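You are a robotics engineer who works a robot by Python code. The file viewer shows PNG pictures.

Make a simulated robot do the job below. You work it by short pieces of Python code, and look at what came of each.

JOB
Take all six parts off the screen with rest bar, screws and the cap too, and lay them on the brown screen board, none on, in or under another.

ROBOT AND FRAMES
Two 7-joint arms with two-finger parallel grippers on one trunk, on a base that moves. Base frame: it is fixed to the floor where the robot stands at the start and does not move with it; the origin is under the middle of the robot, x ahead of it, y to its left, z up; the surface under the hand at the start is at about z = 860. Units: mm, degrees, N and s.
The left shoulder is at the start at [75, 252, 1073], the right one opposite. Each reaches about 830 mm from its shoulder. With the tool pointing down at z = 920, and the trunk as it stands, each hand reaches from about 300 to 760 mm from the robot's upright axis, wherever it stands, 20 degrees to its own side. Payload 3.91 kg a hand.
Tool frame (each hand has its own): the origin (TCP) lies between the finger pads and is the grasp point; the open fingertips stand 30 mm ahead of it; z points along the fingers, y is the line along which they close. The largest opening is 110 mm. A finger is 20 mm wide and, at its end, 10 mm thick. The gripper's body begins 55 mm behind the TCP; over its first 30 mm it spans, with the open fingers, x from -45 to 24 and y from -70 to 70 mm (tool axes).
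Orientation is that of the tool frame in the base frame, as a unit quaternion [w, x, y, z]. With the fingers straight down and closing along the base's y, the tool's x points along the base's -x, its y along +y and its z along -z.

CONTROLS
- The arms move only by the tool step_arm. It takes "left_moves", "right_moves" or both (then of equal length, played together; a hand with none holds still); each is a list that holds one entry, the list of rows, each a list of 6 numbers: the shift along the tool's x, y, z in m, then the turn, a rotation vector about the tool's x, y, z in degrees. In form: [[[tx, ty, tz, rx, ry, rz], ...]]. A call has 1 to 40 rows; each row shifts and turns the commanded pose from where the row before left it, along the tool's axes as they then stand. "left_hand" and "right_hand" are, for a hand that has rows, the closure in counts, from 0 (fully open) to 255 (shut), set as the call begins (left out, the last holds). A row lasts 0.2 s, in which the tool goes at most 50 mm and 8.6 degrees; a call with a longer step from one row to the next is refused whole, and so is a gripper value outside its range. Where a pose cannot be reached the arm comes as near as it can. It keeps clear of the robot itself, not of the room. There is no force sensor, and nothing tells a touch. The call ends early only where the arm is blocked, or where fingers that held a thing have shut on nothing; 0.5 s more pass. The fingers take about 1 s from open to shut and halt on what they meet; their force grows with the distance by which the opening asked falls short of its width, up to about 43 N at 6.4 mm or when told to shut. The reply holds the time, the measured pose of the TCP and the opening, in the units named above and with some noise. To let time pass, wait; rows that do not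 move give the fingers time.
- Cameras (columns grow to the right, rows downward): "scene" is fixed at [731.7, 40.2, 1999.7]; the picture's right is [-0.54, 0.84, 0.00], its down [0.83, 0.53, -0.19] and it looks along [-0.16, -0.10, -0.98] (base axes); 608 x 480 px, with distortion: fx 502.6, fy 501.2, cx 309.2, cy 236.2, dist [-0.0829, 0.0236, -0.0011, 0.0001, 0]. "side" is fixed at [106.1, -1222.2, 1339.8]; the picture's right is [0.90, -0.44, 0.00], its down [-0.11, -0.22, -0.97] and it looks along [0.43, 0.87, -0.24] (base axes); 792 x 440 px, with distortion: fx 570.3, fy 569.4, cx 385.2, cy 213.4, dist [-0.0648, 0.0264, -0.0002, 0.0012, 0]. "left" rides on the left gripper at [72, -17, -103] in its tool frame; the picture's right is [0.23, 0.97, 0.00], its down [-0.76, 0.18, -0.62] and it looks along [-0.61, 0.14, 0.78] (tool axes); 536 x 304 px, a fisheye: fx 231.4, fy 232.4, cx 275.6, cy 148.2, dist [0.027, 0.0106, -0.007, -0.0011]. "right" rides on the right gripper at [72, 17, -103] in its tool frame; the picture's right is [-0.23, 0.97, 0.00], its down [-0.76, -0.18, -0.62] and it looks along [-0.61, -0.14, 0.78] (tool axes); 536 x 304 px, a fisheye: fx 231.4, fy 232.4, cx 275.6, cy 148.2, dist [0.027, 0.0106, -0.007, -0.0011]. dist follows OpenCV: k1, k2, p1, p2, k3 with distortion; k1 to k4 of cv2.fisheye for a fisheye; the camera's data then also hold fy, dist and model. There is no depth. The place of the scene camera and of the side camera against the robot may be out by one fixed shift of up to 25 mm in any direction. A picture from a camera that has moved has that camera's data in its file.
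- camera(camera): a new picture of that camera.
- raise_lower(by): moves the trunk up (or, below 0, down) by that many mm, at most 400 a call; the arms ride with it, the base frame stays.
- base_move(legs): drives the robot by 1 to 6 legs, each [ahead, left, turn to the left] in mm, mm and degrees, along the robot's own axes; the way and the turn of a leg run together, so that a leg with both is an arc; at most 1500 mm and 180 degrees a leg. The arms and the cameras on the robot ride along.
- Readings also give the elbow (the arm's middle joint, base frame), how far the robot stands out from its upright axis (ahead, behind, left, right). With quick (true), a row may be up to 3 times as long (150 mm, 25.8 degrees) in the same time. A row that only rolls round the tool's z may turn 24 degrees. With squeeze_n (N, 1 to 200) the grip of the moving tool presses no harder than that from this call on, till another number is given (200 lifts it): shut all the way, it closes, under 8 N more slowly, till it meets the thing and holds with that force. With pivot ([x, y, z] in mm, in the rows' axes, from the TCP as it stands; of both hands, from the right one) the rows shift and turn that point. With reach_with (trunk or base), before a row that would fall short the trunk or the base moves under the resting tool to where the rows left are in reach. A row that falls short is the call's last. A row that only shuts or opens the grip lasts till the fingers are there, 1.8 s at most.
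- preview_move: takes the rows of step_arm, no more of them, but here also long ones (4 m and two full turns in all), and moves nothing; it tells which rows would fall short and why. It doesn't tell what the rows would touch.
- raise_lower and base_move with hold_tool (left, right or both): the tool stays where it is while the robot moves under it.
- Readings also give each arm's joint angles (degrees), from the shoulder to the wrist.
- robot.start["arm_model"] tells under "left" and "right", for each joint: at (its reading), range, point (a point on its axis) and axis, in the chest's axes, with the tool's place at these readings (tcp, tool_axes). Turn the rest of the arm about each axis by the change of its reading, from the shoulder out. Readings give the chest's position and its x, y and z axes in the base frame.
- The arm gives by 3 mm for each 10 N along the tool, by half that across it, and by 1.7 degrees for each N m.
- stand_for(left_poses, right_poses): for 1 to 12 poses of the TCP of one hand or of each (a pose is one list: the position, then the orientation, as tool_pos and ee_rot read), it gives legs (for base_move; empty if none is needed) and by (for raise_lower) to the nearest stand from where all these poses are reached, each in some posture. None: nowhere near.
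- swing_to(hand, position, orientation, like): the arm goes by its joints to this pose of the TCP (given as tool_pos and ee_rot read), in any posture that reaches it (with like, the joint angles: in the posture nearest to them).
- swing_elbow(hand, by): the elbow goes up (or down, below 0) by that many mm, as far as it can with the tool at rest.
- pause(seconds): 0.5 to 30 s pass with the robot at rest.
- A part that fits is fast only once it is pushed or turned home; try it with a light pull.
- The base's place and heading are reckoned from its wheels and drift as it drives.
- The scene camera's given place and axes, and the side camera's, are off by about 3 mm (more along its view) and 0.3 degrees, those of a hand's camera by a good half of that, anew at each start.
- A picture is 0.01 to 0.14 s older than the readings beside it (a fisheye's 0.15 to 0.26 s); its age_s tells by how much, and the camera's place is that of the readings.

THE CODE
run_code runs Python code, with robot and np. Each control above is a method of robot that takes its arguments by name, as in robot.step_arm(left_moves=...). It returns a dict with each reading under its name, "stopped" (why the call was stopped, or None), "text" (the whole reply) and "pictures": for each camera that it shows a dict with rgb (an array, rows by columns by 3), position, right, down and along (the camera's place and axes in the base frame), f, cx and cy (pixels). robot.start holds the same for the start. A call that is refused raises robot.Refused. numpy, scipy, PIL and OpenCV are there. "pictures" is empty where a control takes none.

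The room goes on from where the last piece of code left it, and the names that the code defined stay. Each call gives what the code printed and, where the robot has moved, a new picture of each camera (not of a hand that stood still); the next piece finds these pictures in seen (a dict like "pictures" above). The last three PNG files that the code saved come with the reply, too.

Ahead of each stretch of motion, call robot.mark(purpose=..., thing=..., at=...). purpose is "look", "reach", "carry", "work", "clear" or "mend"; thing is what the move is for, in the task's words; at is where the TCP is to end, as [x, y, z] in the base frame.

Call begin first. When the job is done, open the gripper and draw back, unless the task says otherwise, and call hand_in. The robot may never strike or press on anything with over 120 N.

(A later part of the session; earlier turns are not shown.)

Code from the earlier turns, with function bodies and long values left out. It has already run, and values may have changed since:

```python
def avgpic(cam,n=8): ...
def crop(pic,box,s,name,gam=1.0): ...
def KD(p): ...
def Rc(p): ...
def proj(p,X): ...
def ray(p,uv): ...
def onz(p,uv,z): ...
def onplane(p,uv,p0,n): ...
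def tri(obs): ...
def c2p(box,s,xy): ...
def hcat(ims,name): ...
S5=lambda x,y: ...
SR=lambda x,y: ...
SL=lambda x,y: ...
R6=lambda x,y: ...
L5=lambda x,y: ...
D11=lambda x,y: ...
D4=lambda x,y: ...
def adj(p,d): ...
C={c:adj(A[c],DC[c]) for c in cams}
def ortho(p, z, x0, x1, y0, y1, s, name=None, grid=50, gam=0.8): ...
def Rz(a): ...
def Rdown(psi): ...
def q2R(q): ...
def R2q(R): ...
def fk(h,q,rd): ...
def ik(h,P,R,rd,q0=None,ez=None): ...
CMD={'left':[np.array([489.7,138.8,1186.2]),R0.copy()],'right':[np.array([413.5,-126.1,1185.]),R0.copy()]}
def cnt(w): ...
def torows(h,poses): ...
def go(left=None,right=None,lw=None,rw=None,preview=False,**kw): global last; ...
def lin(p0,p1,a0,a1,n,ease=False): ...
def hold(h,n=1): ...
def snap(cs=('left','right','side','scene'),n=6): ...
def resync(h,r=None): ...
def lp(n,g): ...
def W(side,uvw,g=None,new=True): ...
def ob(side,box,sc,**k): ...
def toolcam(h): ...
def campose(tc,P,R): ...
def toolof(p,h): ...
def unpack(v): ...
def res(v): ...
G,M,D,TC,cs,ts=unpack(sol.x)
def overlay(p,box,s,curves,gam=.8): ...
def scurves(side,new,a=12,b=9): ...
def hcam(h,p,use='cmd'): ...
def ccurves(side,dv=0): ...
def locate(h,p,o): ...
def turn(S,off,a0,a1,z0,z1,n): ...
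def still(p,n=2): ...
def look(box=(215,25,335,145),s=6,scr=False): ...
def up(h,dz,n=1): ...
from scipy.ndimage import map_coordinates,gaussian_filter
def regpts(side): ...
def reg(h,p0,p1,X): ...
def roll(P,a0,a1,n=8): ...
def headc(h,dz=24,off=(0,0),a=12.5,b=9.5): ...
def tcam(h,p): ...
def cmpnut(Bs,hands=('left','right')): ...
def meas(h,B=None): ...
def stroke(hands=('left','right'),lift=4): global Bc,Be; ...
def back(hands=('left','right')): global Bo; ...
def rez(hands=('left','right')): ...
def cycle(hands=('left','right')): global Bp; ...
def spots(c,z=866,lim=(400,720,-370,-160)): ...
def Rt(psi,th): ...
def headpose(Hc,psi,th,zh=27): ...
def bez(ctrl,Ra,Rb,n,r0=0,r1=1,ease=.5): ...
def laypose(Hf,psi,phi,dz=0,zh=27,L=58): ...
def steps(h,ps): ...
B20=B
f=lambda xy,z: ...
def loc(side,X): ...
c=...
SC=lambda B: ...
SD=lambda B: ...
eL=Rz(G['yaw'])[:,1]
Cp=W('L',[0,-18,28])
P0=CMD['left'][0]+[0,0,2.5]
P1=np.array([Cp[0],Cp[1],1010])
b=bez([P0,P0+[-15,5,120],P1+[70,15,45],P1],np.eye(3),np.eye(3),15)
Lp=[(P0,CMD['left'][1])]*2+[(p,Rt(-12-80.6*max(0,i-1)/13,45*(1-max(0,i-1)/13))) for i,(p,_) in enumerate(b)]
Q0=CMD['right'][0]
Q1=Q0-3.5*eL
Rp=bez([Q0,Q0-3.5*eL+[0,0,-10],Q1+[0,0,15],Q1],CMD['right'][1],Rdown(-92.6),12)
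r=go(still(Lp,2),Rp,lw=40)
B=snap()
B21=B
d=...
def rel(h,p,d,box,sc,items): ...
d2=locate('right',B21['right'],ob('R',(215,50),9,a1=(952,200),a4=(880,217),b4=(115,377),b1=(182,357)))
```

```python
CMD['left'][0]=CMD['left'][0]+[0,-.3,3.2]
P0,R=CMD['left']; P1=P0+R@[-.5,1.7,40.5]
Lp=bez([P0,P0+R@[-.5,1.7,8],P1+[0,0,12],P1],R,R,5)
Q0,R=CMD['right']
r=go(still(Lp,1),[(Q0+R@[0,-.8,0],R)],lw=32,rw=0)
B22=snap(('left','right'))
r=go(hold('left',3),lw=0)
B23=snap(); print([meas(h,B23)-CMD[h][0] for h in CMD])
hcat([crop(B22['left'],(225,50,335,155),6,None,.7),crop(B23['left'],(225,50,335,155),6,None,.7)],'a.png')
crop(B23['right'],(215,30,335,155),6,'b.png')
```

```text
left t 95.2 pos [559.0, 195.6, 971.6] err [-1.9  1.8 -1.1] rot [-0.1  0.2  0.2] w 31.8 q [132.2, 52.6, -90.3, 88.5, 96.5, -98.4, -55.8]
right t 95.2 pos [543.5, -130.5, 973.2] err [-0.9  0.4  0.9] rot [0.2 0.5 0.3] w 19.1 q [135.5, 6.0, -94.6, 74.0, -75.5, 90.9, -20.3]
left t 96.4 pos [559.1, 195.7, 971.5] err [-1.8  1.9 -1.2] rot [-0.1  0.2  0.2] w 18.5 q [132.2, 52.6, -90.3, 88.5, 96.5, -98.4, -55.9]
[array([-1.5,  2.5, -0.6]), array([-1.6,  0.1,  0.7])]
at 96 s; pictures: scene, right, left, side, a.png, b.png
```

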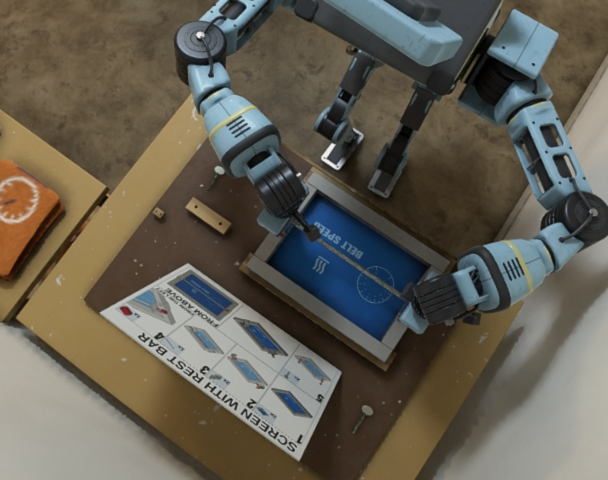

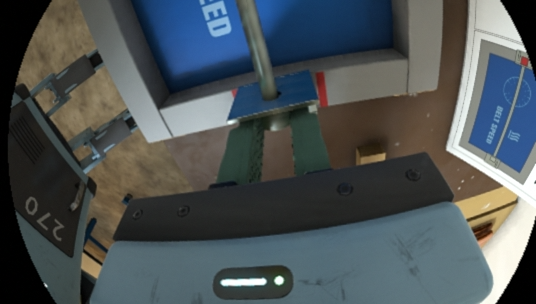

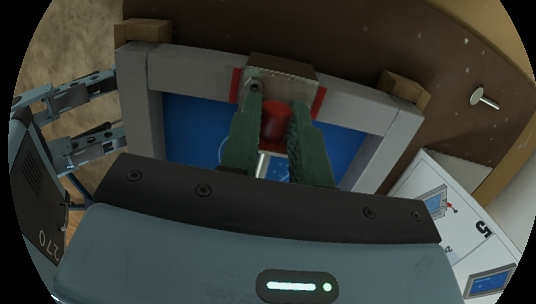

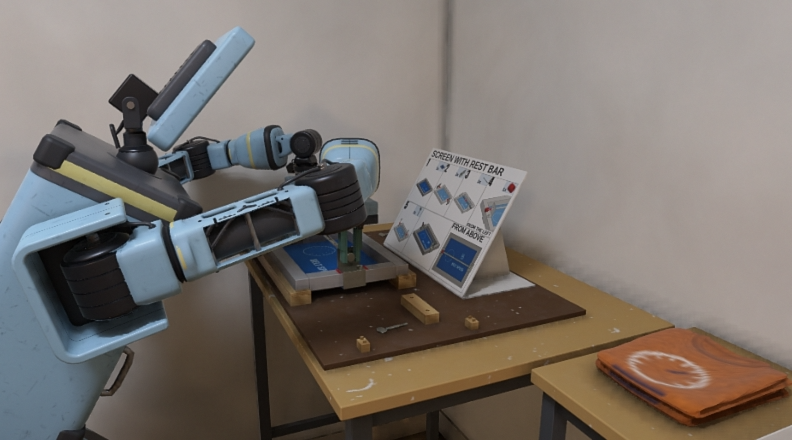

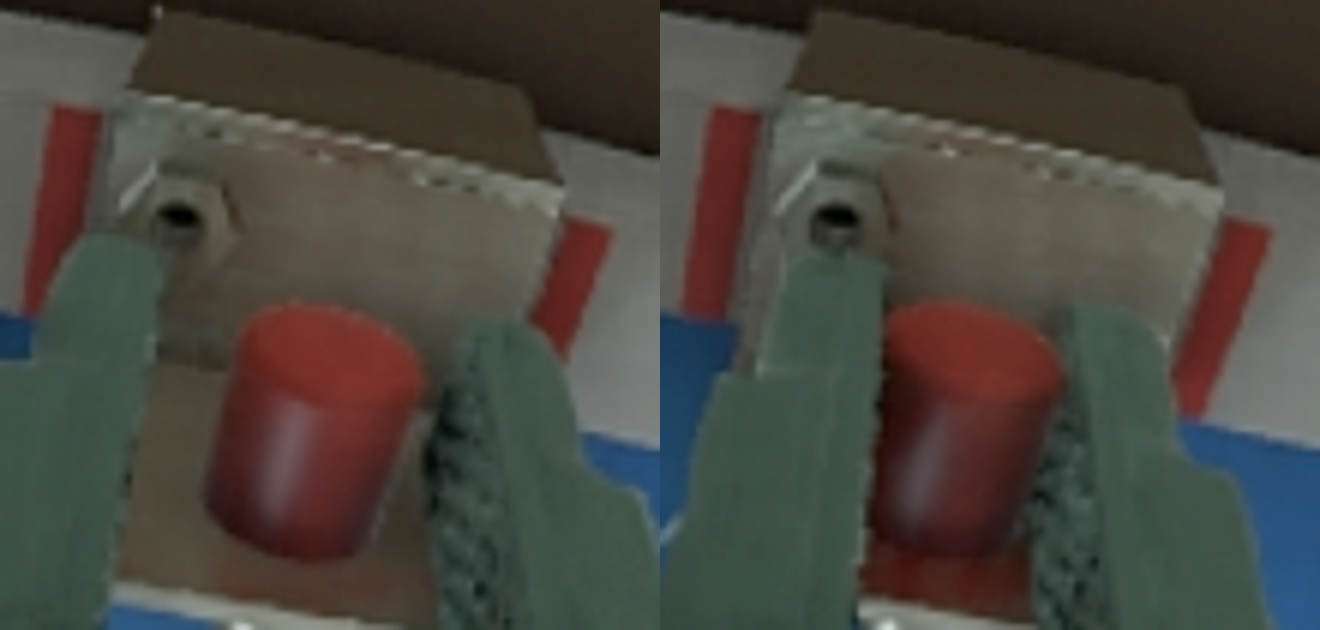

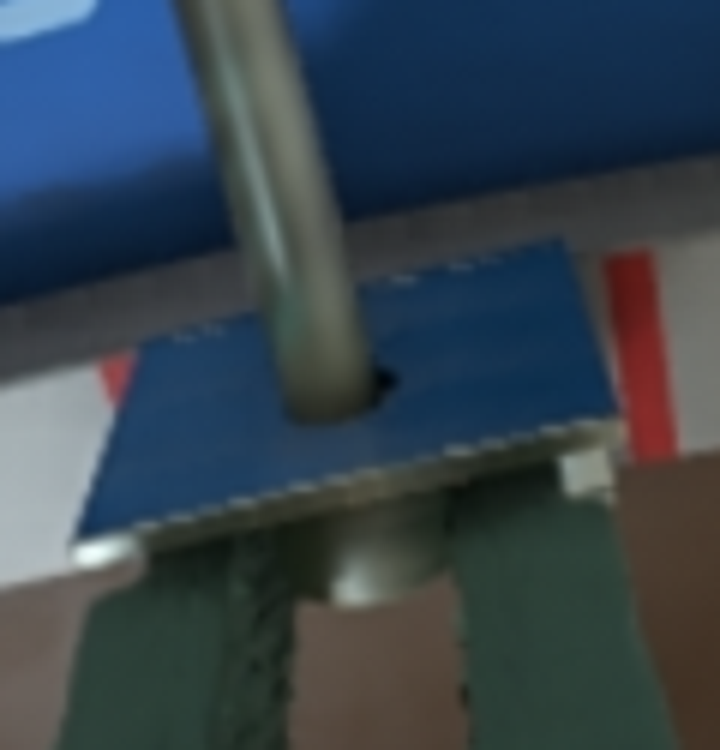

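```python
def shift(h,d,n): return [(CMD[h][0]+np.array(d)*(i+1)/n,CMD[h][1]) for i in range(n)]
robot.mark(purpose='work',thing='cap',at=[561,225,972])
r=go(still(shift('left',9*eL,5),1),shift('right',-1.5*eL,5))
B24=snap(); print([meas(h,B24)-meas(h) *0-CMD[h][0] for h in CMD])
hcat([crop(B23['left'],(225,50,335,175),6,None,.7),crop(B24['left'],(225,50,335,175),6,None,.7)],'a.png')
hcat([crop(B['right'],(215,30,335,155),6,None) for B in(B23,B24)],'b.png')
```

```text
left t 97.7 pos [559.4, 204.8, 970.7] err [-1.9  2.  -2. ] rot [-0.1  0.2  0.2] w 18.5 q [132.1, 53.1, -90.1, 87.8, 96.3, -98.6, -57.1]
right t 97.7 pos [542.9, -131.1, 971.2] err [-1.5  1.3 -1.1] rot [0.2 0.5 0.3] w 19.0 q [135.5, 6.3, -94.6, 74.2, -75.5, 90.9, -20.3]
[array([-1.7,  1.3, -1.3]), array([-1.6,  0.7,  0.3])]
at 98 s; pictures: scene, left, side, a.png, b.png
```

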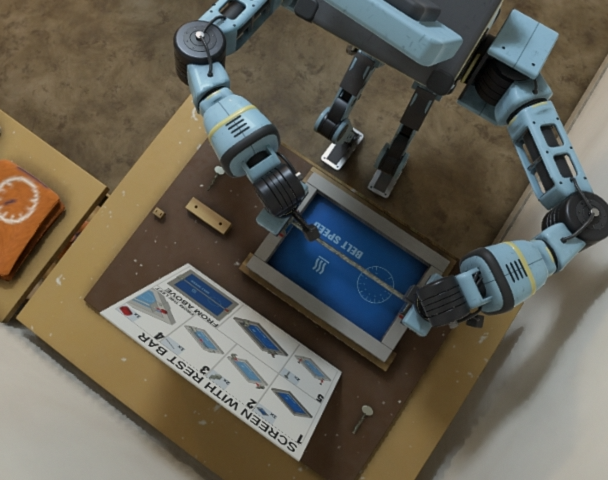

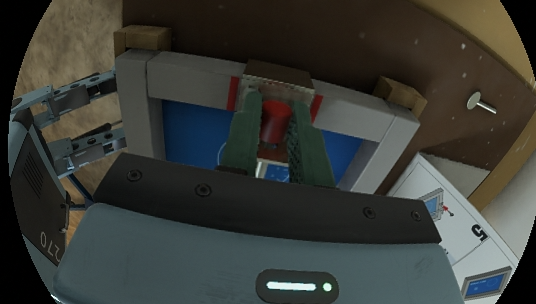

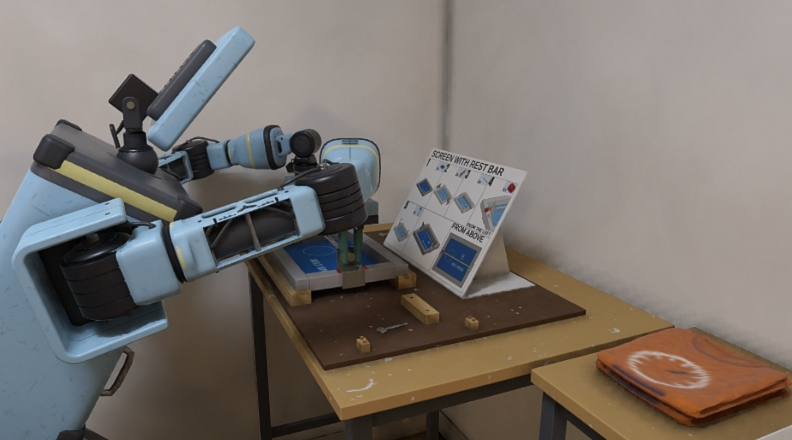

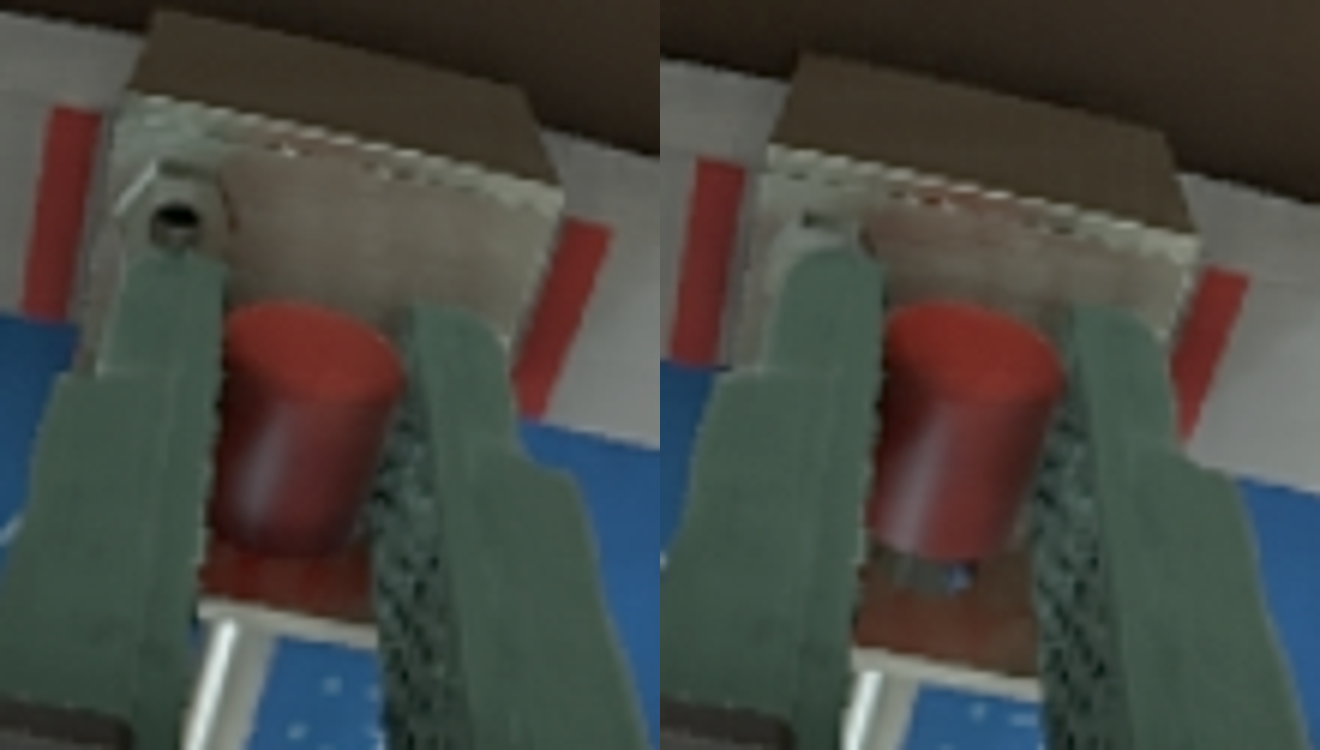

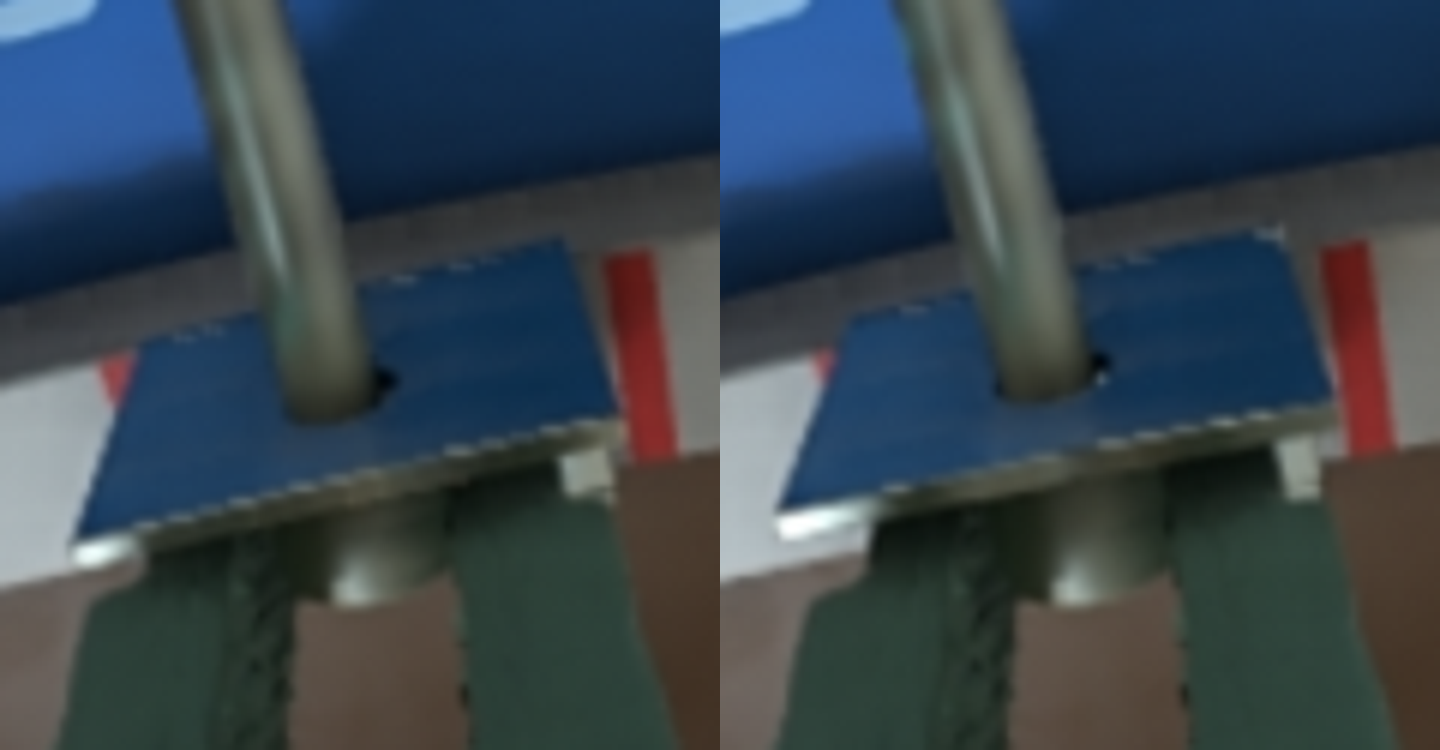

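```python
CMD['left'][0]=CMD['left'][0]+[-1.6,1.8,-1.0]
P0,R=CMD['left']; Pa=P0+22*eL; P1=np.array([678,264,906.5])
Lp=shift('left',22*eL,3)+bez([Pa,Pa+40*eL+[0,0,5],P1+[-10,0,75],P1],R,R,11,ease=.8)
Q0,Rr=CMD['right']; QB=Q0.copy()
Rp=hold('right',2)+[(Q0-eL*s+[0,0,-min(1.2,s/25)],Rr) for s in np.linspace(0,50,13)[1:]]
print(steps('left',Lp)); 
for p,_ in Lp: print(p)
robot.mark(purpose='carry',thing='cap',at=[678,264,904])
r=go(still(Lp,1),Rp); print(r['left_elbow'],r['stands out'])
B25=snap(); print([meas(h,B25)-CMD[h][0] for h in CMD])
hcat([crop(B['side'],(290,190,410,310),6,None,.7) for B in(B24,B25)],'c.png')
overlay(hcam('right',B25['right'],'m'),(200,0,335,135),7,ccurves('R')).save('b.png')
crop(B25['left'],(205,50,345,175),7,'a.png',.7)
```

```text
(np.float64(23.0), np.float64(0.0))
[560.  211.9 971.7]
[560.4 219.3 971.7]
[560.7 226.6 971.7]
[561.2 230.6 972.2]
[564.1 237.3 973.1]
[571.8 245.3 974. ]
[585.8 252.7 973.9]
[605.3 258.3 971.6]
[627.3 261.8 965.6]
[647.6 263.4 955.3]
[663.  264.  941.5]
[672.3 264.  926.7]
[676.6 264.  914. ]
[678.  264.  906.5]
left t 101.2 pos [679.7, 264.6, 904.0] err [ 1.7  0.6 -2.5] rot [-0.1  0.2  0.2] w 18.5 q [123.8, 32.7, -91.2, 37.3, 91.3, -91.8, -87.6]
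right t 101.2 pos [540.6, -181.7, 973.9] err [-1.6  0.6  2.8] rot [0.2 0.2 0.3] w 18.8 q [135.5, 14.8, -94.6, 82.1, -76.1, 90.7, -21.0]
[372.1, 257.4, 1085.4] [736.0, 309.0, 513.0, 374.0]
[array([ 1.2,  0.9, -3. ]), array([-2. ,  0.1,  1.7])]
at 101 s; pictures: scene, right, left, side, c.png, b.png, a.png
```

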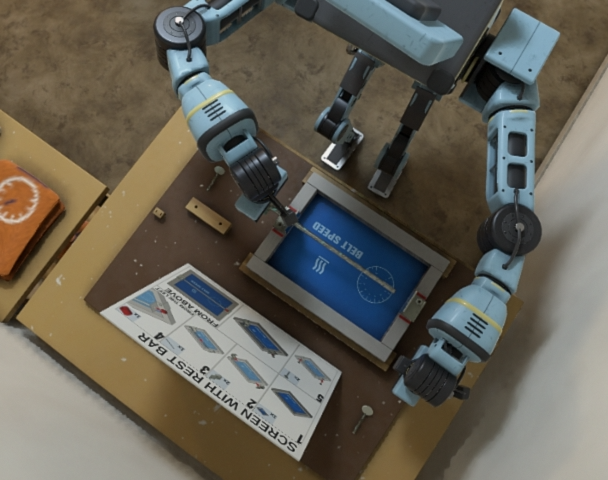

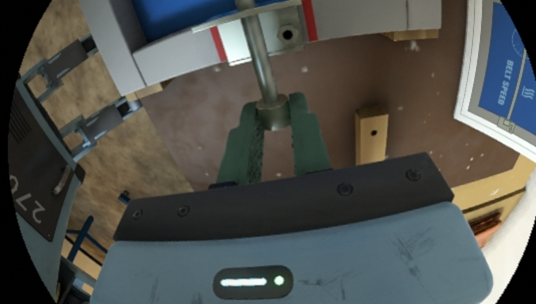

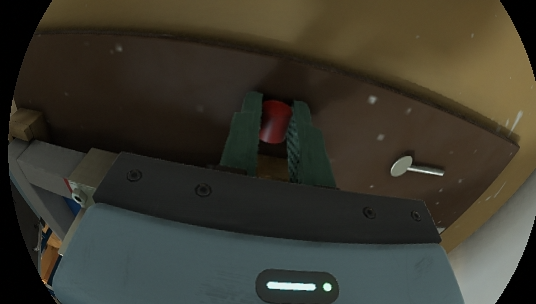

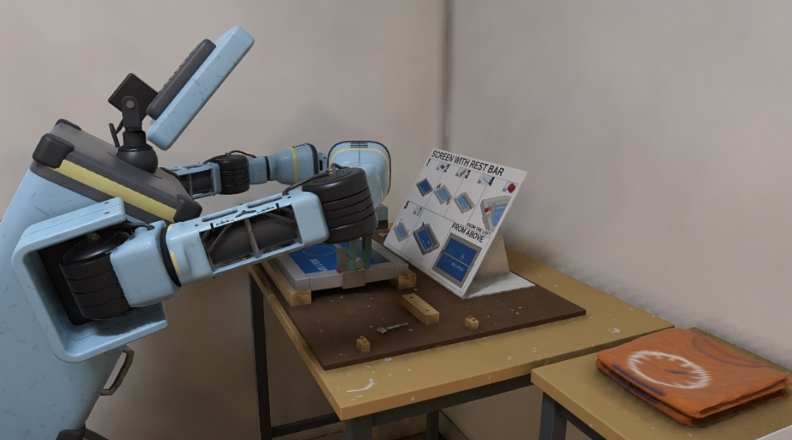

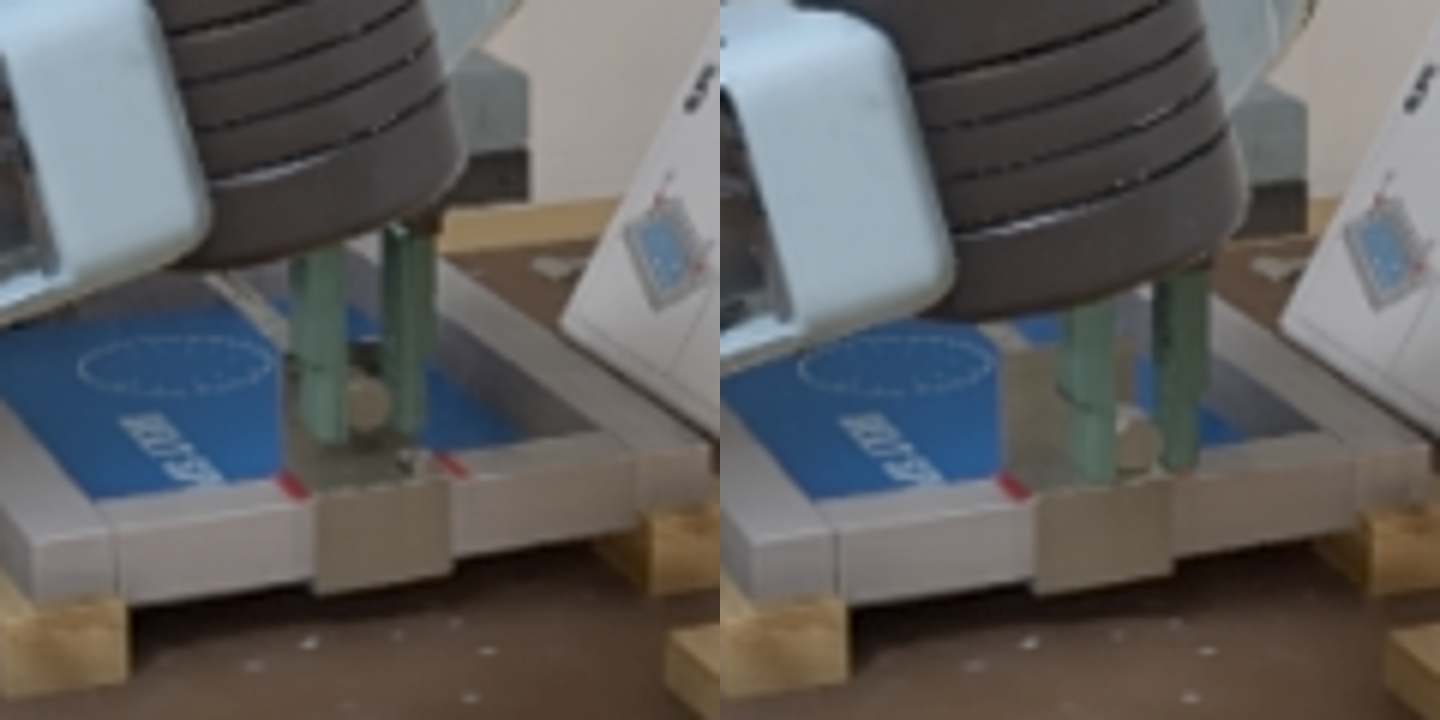

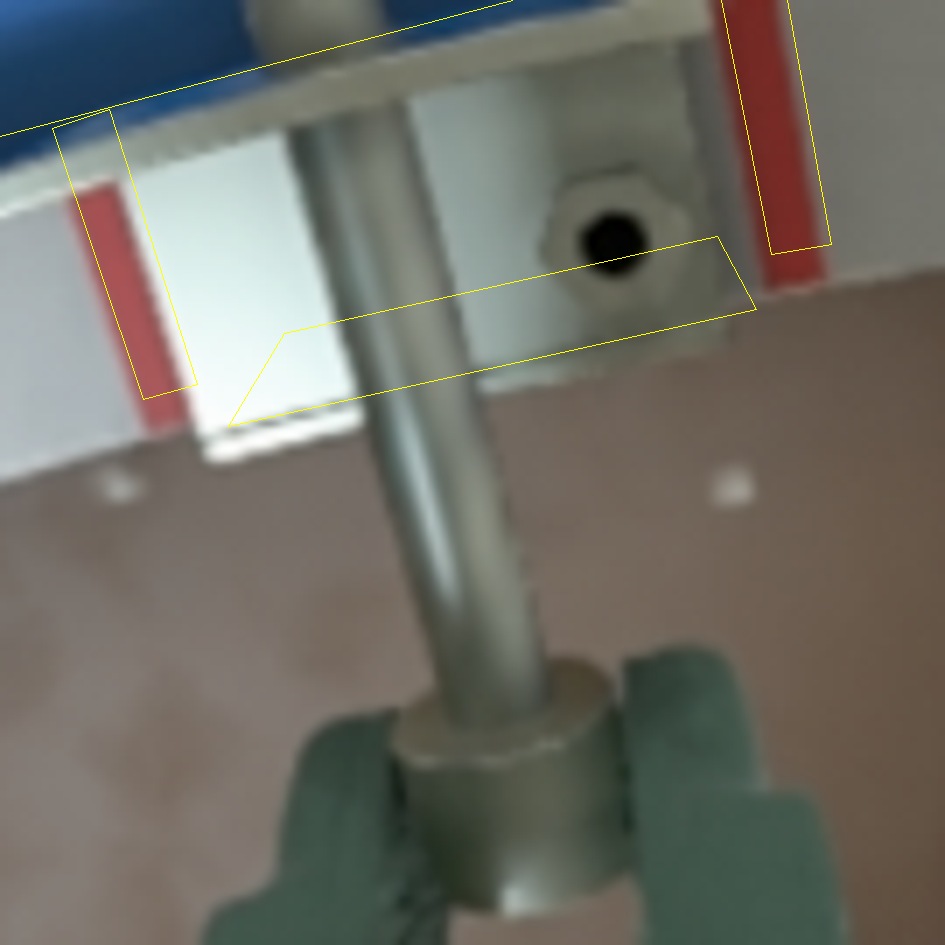

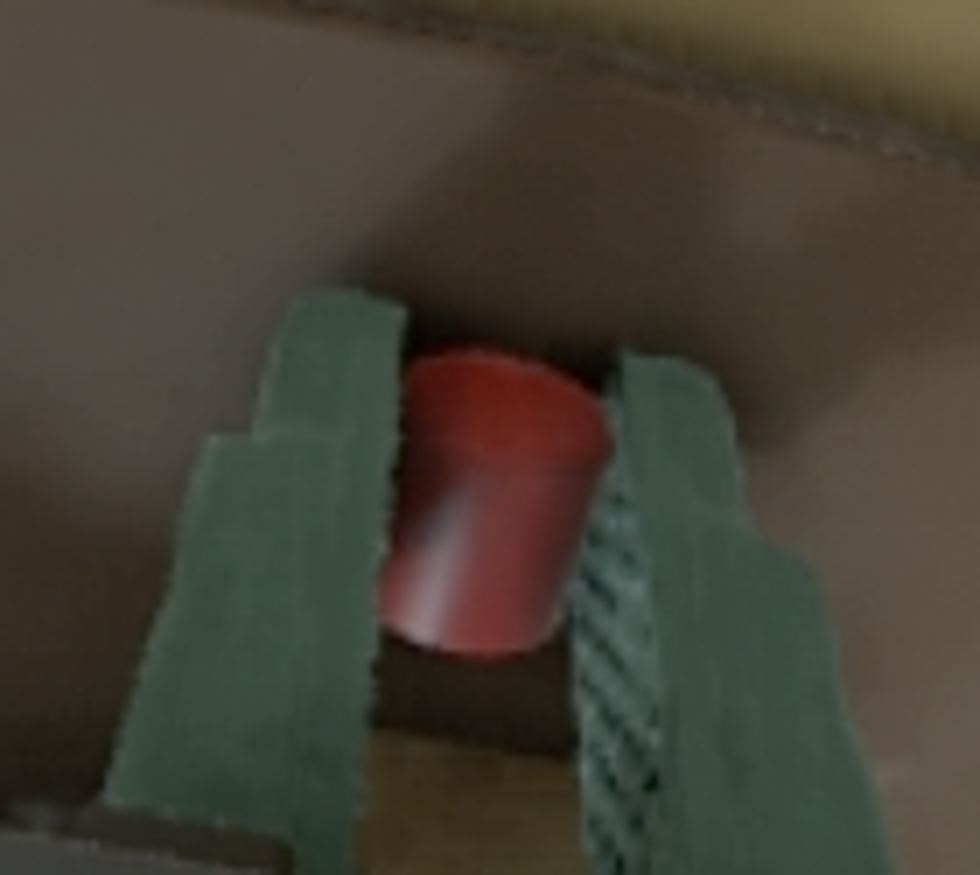

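```python
def cen(p,uv):
    g=p['rgb'].astype(float).mean(2); d=gaussian_filter(g,1.2)-gaussian_filter(g,5); x,y=uv
    w=d[y-4:y+5,x-4:x+5]; j,i=np.unravel_index(w.argmax(),w.shape); y+=j-4;x+=i-4
    w=np.clip(d[y-3:y+4,x-3:x+4]-d[y,x]*.4,0,None); yy,xx=np.mgrid[y-3:y+4,x-3:x+4]; return ((w*xx).sum()/w.sum(),(w*yy).sum()/w.sum())
c=hcam('left',B25['left'],'m')
for z in(868,871.3,874):
    a=onz(c,cen(c,(119,48)),z);b=onz(c,cen(c,(373,100)),z); print(z,a,b,np.linalg.norm(a-b),np.hypot(741-568.3,9.8))
print(toolof(B25['left'],'left')[0])
ct=tcam('left',B25['left'])
for z in(21,23,25): print(z,onz(ct,c2p((205,50),7,(403,385)),z),onz(ct,c2p((205,50),7,(611,437)),z))
hcat([ortho(SC(B),949,480,640,-170,240,3,grid=20).rotate(90,expand=True) for B in(B20,B25)],'a.png')
```

```text
868 [569.3 293.4 868. ] [744.5 284.1 868. ] 175.51665398746383 172.97783094951797
871.3 [571.6 294.4 871.3] [742.7 285.3 871.3] 171.29429478294367 172.97783094951797
874 [573.5 295.3 874. ] [741.1 286.4 874. ] 167.83963725197236 172.97783094951797
[679.8 265.1 903.7]
21 [ 6.6 -9.3 21. ] [ 5.7  9.3 21. ]
23 [ 5.6 -9.2 23. ] [ 4.6  9.7 23. ]
25 [ 4.5 -9.1 25. ] [ 3.5 10.1 25. ]
at 101 s; pictures: a.png
```

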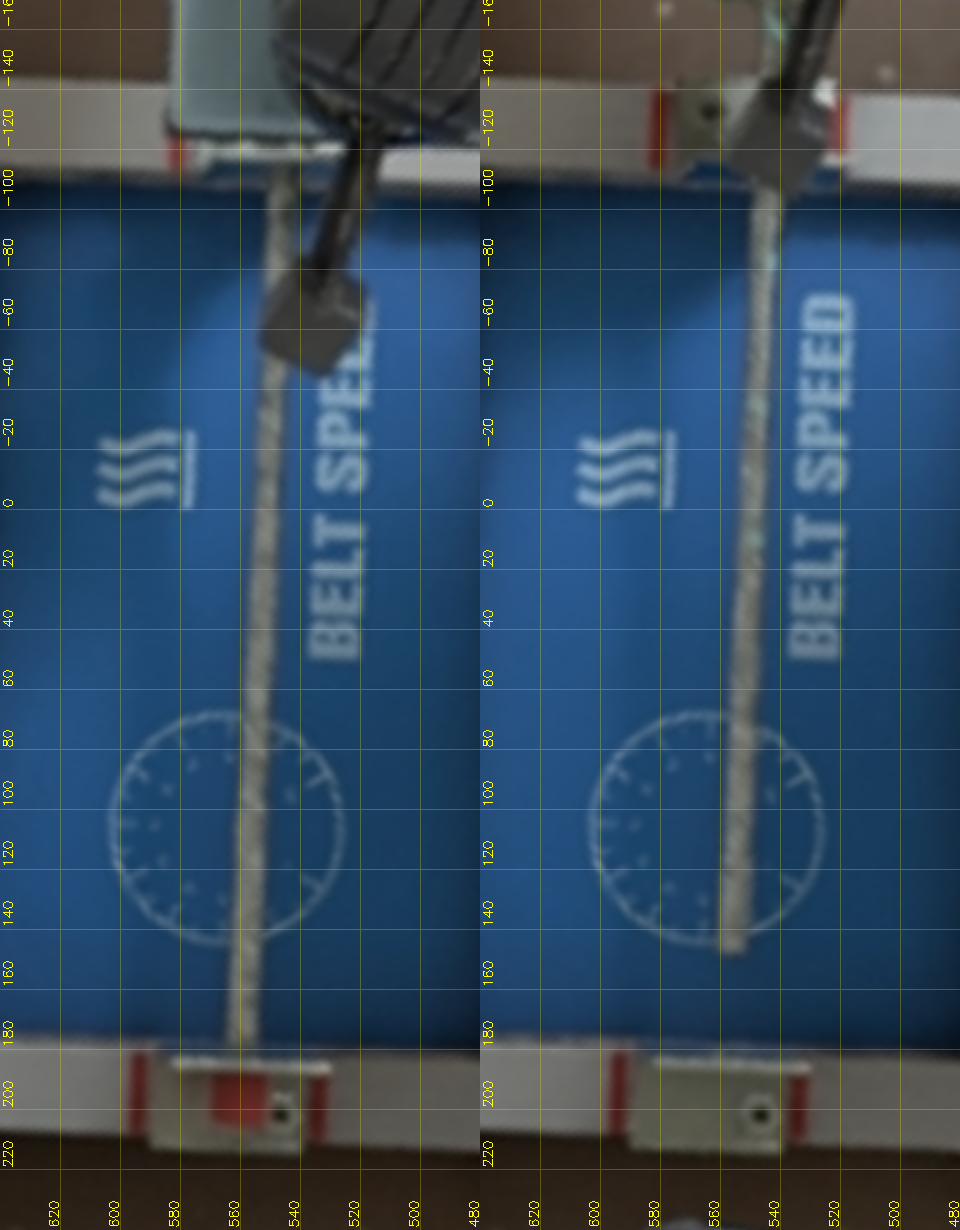

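```python
robot.mark(purpose='work',thing='rest bar (left hand sets the cap down)',at=[527,-470,971])
r=go(shift('left',[0,0,-1.8],2),shift('right',-50*eL+[0,0,-1.2],5))
Ba=snap(('side','scene'))
r=go(hold('left'),still(shift('right',-80*eL+[0,0,-1.2],7),1),lw=24)
B26=snap(); print([meas(h,B26)-CMD[h][0] for h in CMD])
hcat([crop(B['side'],(290,210,410,330),4,None,.7) for B in(B25,Ba,B26)],'c.png')
hcat([ortho(SC(B),949,480,640,-260,120,3,grid=20).rotate(90,expand=True) for B in(B25,Ba,B26)],'b.png')
crop(B26['left'],(205,50,345,175),7,'a.png',.7)
```

```text
left t 102.6 pos [681.2, 263.6, 904.1] err [ 3.2 -0.4 -0.6] rot [-0.1  0.2  0.2] w 18.5 q [124.0, 32.7, -91.1, 37.4, 91.2, -91.9, -87.5]
right t 102.6 pos [539.1, -232.6, 970.8] err [-1.  -0.3  0.9] rot [0.3 0.4 0.3] w 18.8 q [136.7, 22.5, -96.0, 88.1, -75.6, 90.4, -23.0]
left t 104.7 pos [681.2, 263.5, 904.1] err [ 3.2 -0.5 -0.6] rot [-0.1  0.2  0.2] w 24.5 q [123.7, 32.6, -91.2, 37.2, 91.3, -91.7, -87.6]
right t 104.7 pos [535.5, -313.5, 967.9] err [-1.1 -1.3 -0.8] rot [-0.1  0.4  0.5] w 18.8 q [136.9, 34.6, -97.1, 94.8, -77.0, 90.9, -28.5]
[array([ 2.4,  0. , -1.1]), array([-0.8, -1.4, -1.1])]
at 105 s; pictures: scene, right, left, side, c.png, b.png, a.png
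```

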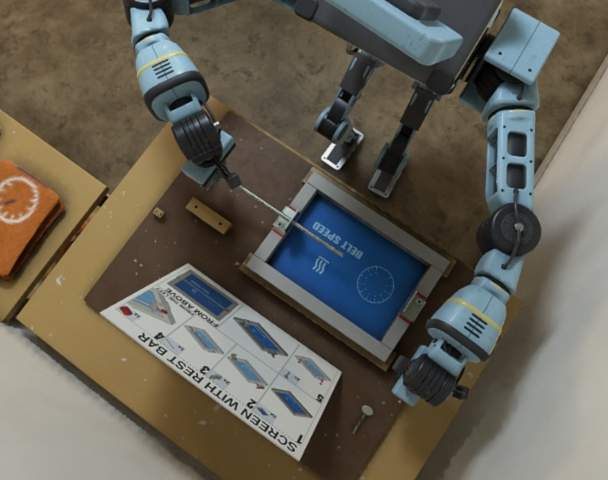

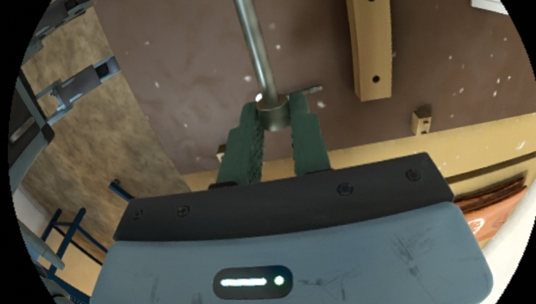

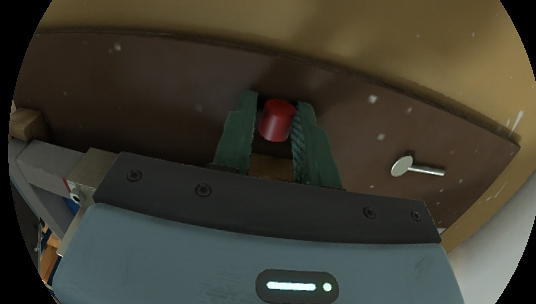

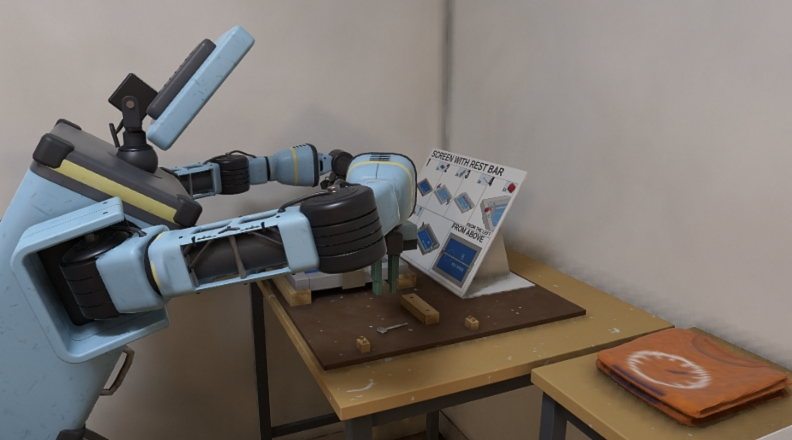

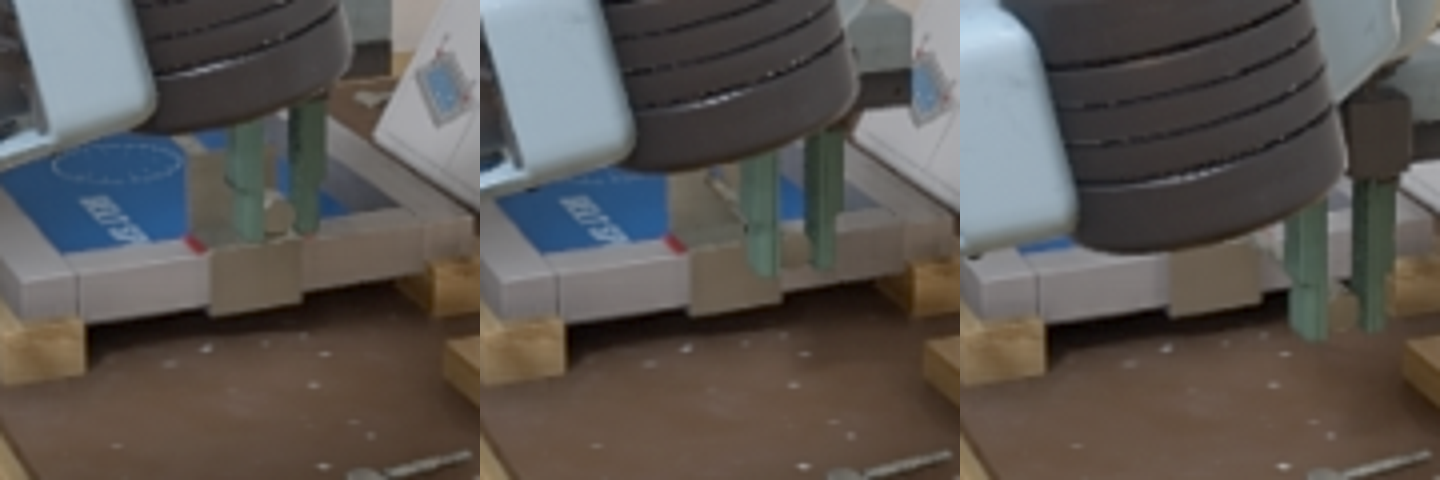

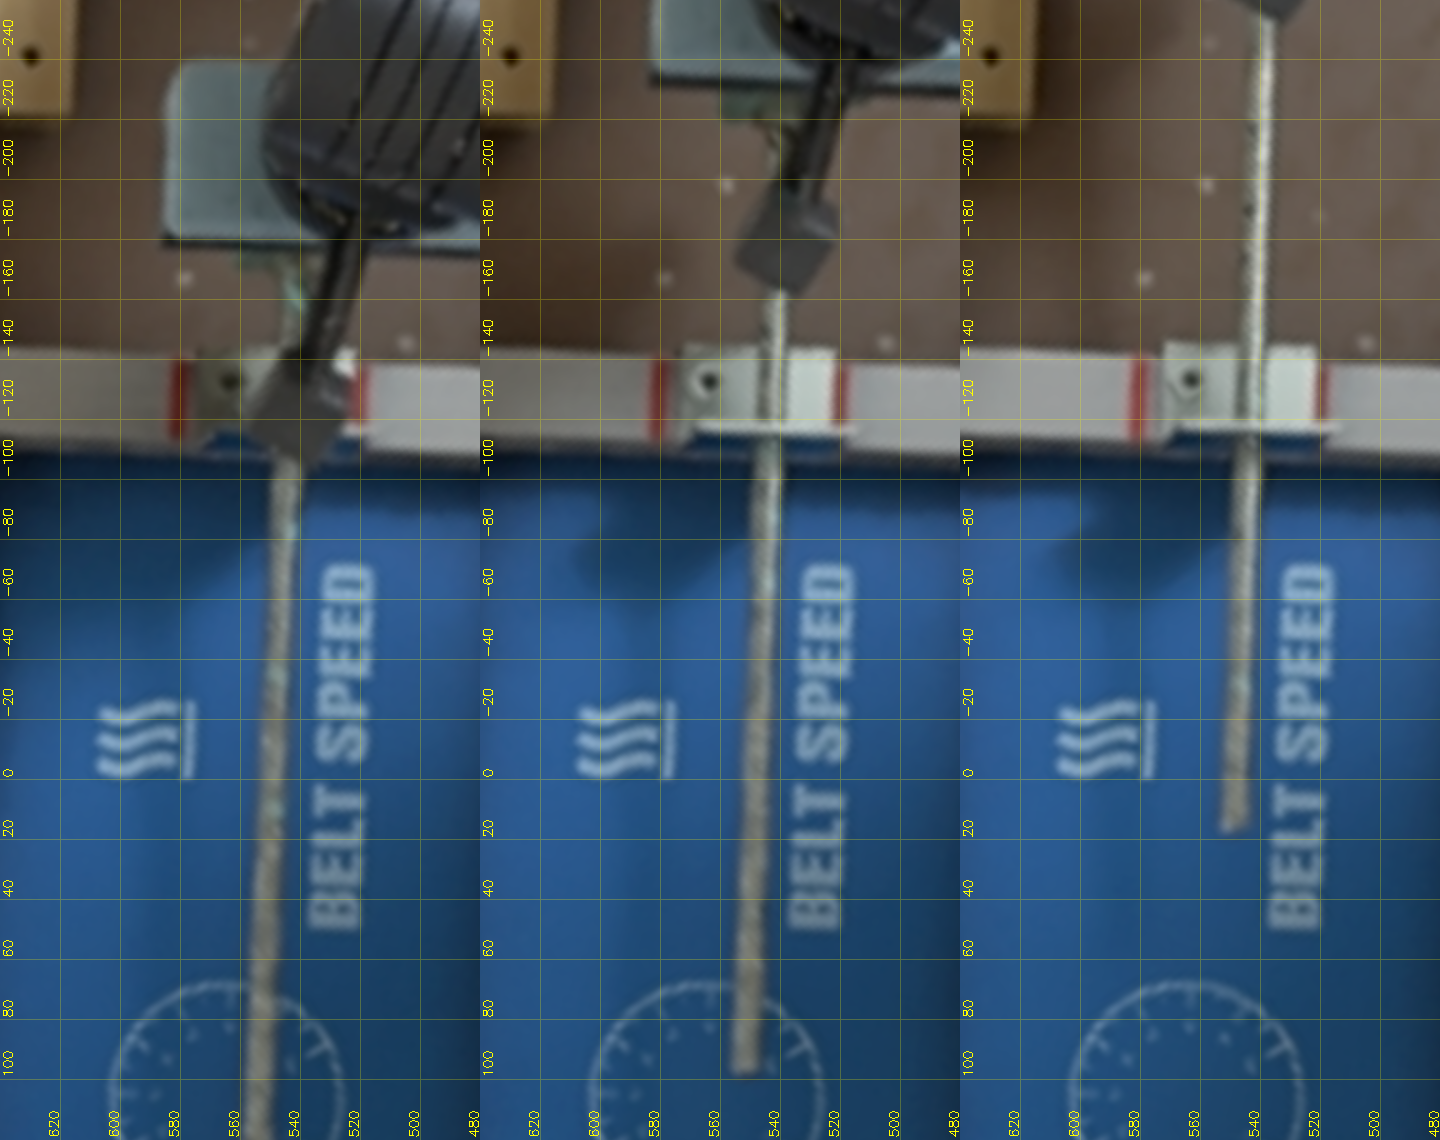

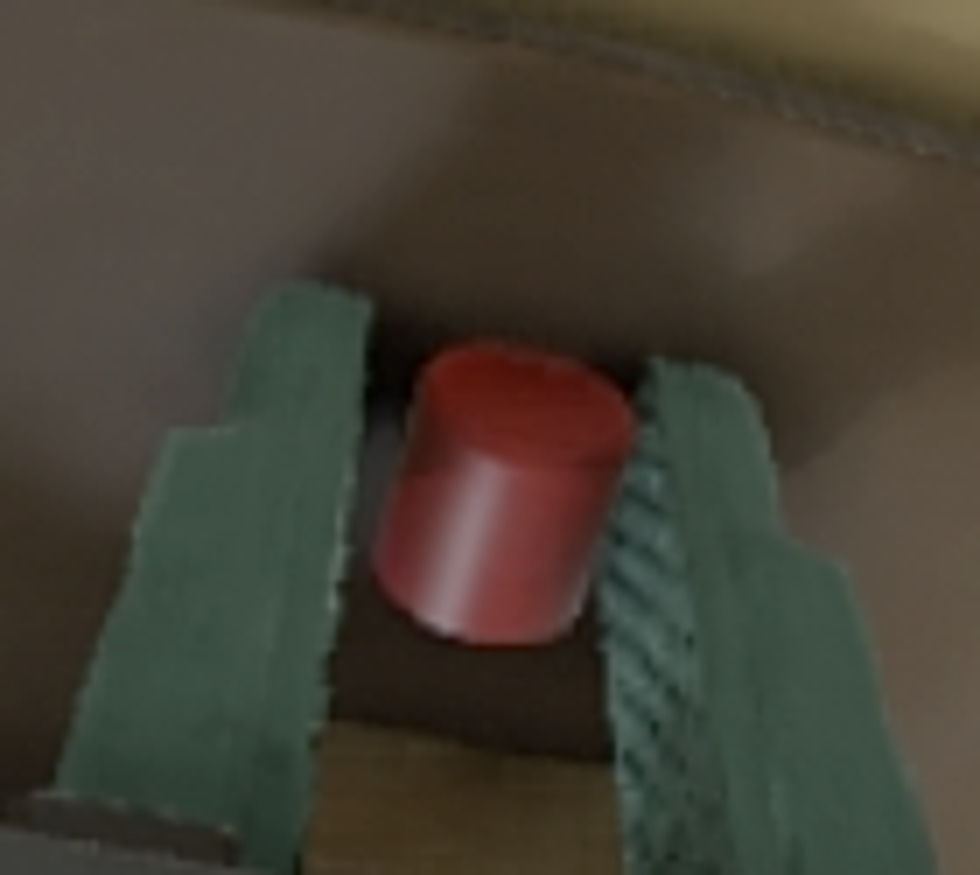

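```python
robot.mark(purpose='work',thing='rest bar',at=[528,-468,969])
P0,R=CMD['left']; Cl=W('L',[-.5,-28,0]); P1=np.array([Cl[0],Cl[1],1008])
Lp=[(P0+[0,0,2],R)]+bez([P0+[0,0,2],P0+[0,0,125],P1+[40,30,30],P1],R,R,12)
for p,_ in Lp: print(p)
r=go(still(Lp,1),shift('right',-155*eL+[0,0,1.5],13),lw=72); print(r['left_elbow'],r['right_elbow'],r['stands out'])
B27=snap(); print([meas(h,B27)-CMD[h][0] for h in CMD])
ortho(SC(B27),945,360,780,-520,-60,2.5,'b.png',grid=20)
overlay(hcam('left',B27['left'],'m'),(205,15,345,145),8,ccurves('L'),.7).save('a.png')
hcat([crop(B['right'],(215,0,335,145),5,None) for B in(B25,B27)],'c.png')
```

```text
[678.  264.  906.7]
[677.4 263.6 924.4]
[675.  262.1 945.2]
[669.6 258.7 966.9]
[660.8 253.1 986.9]
[ 648.6  245.3 1003.3]
[ 633.7  235.6 1014.7]
[ 617.4  224.9 1021. ]
[ 601.3  214.2 1022.6]
[ 586.8  204.3 1020.7]
[ 574.8  195.9 1016.8]
[ 565.6  189.3 1012.2]
[ 559.3  184.7 1008. ]
left t 107.9 pos [560.9, 185.1, 1007.3] err [ 1.6  0.4 -0.7] rot [-0.2  0.2  0.3] w 72.0 q [135.4, 50.5, -89.3, 86.7, 98.5, -101.9, -54.9]
right t 107.9 pos [528.6, -466.4, 970.6] err [-1.4  0.7  0.4] rot [-0.1  0.4  0.5] w 18.8 q [137.6, 54.4, -97.2, 97.2, -79.8, 95.0, -45.4]
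[302.8, 345.2, 1130.7] [284.1, -648.4, 1129.2] [617.0, 309.0, 557.0, 576.0]
[array([ 1.1,  1. , -0.5]), array([-1.8,  0.3,  0.1])]
at 108 s; pictures: scene, right, left, side, b.png, a.png, c.png
```

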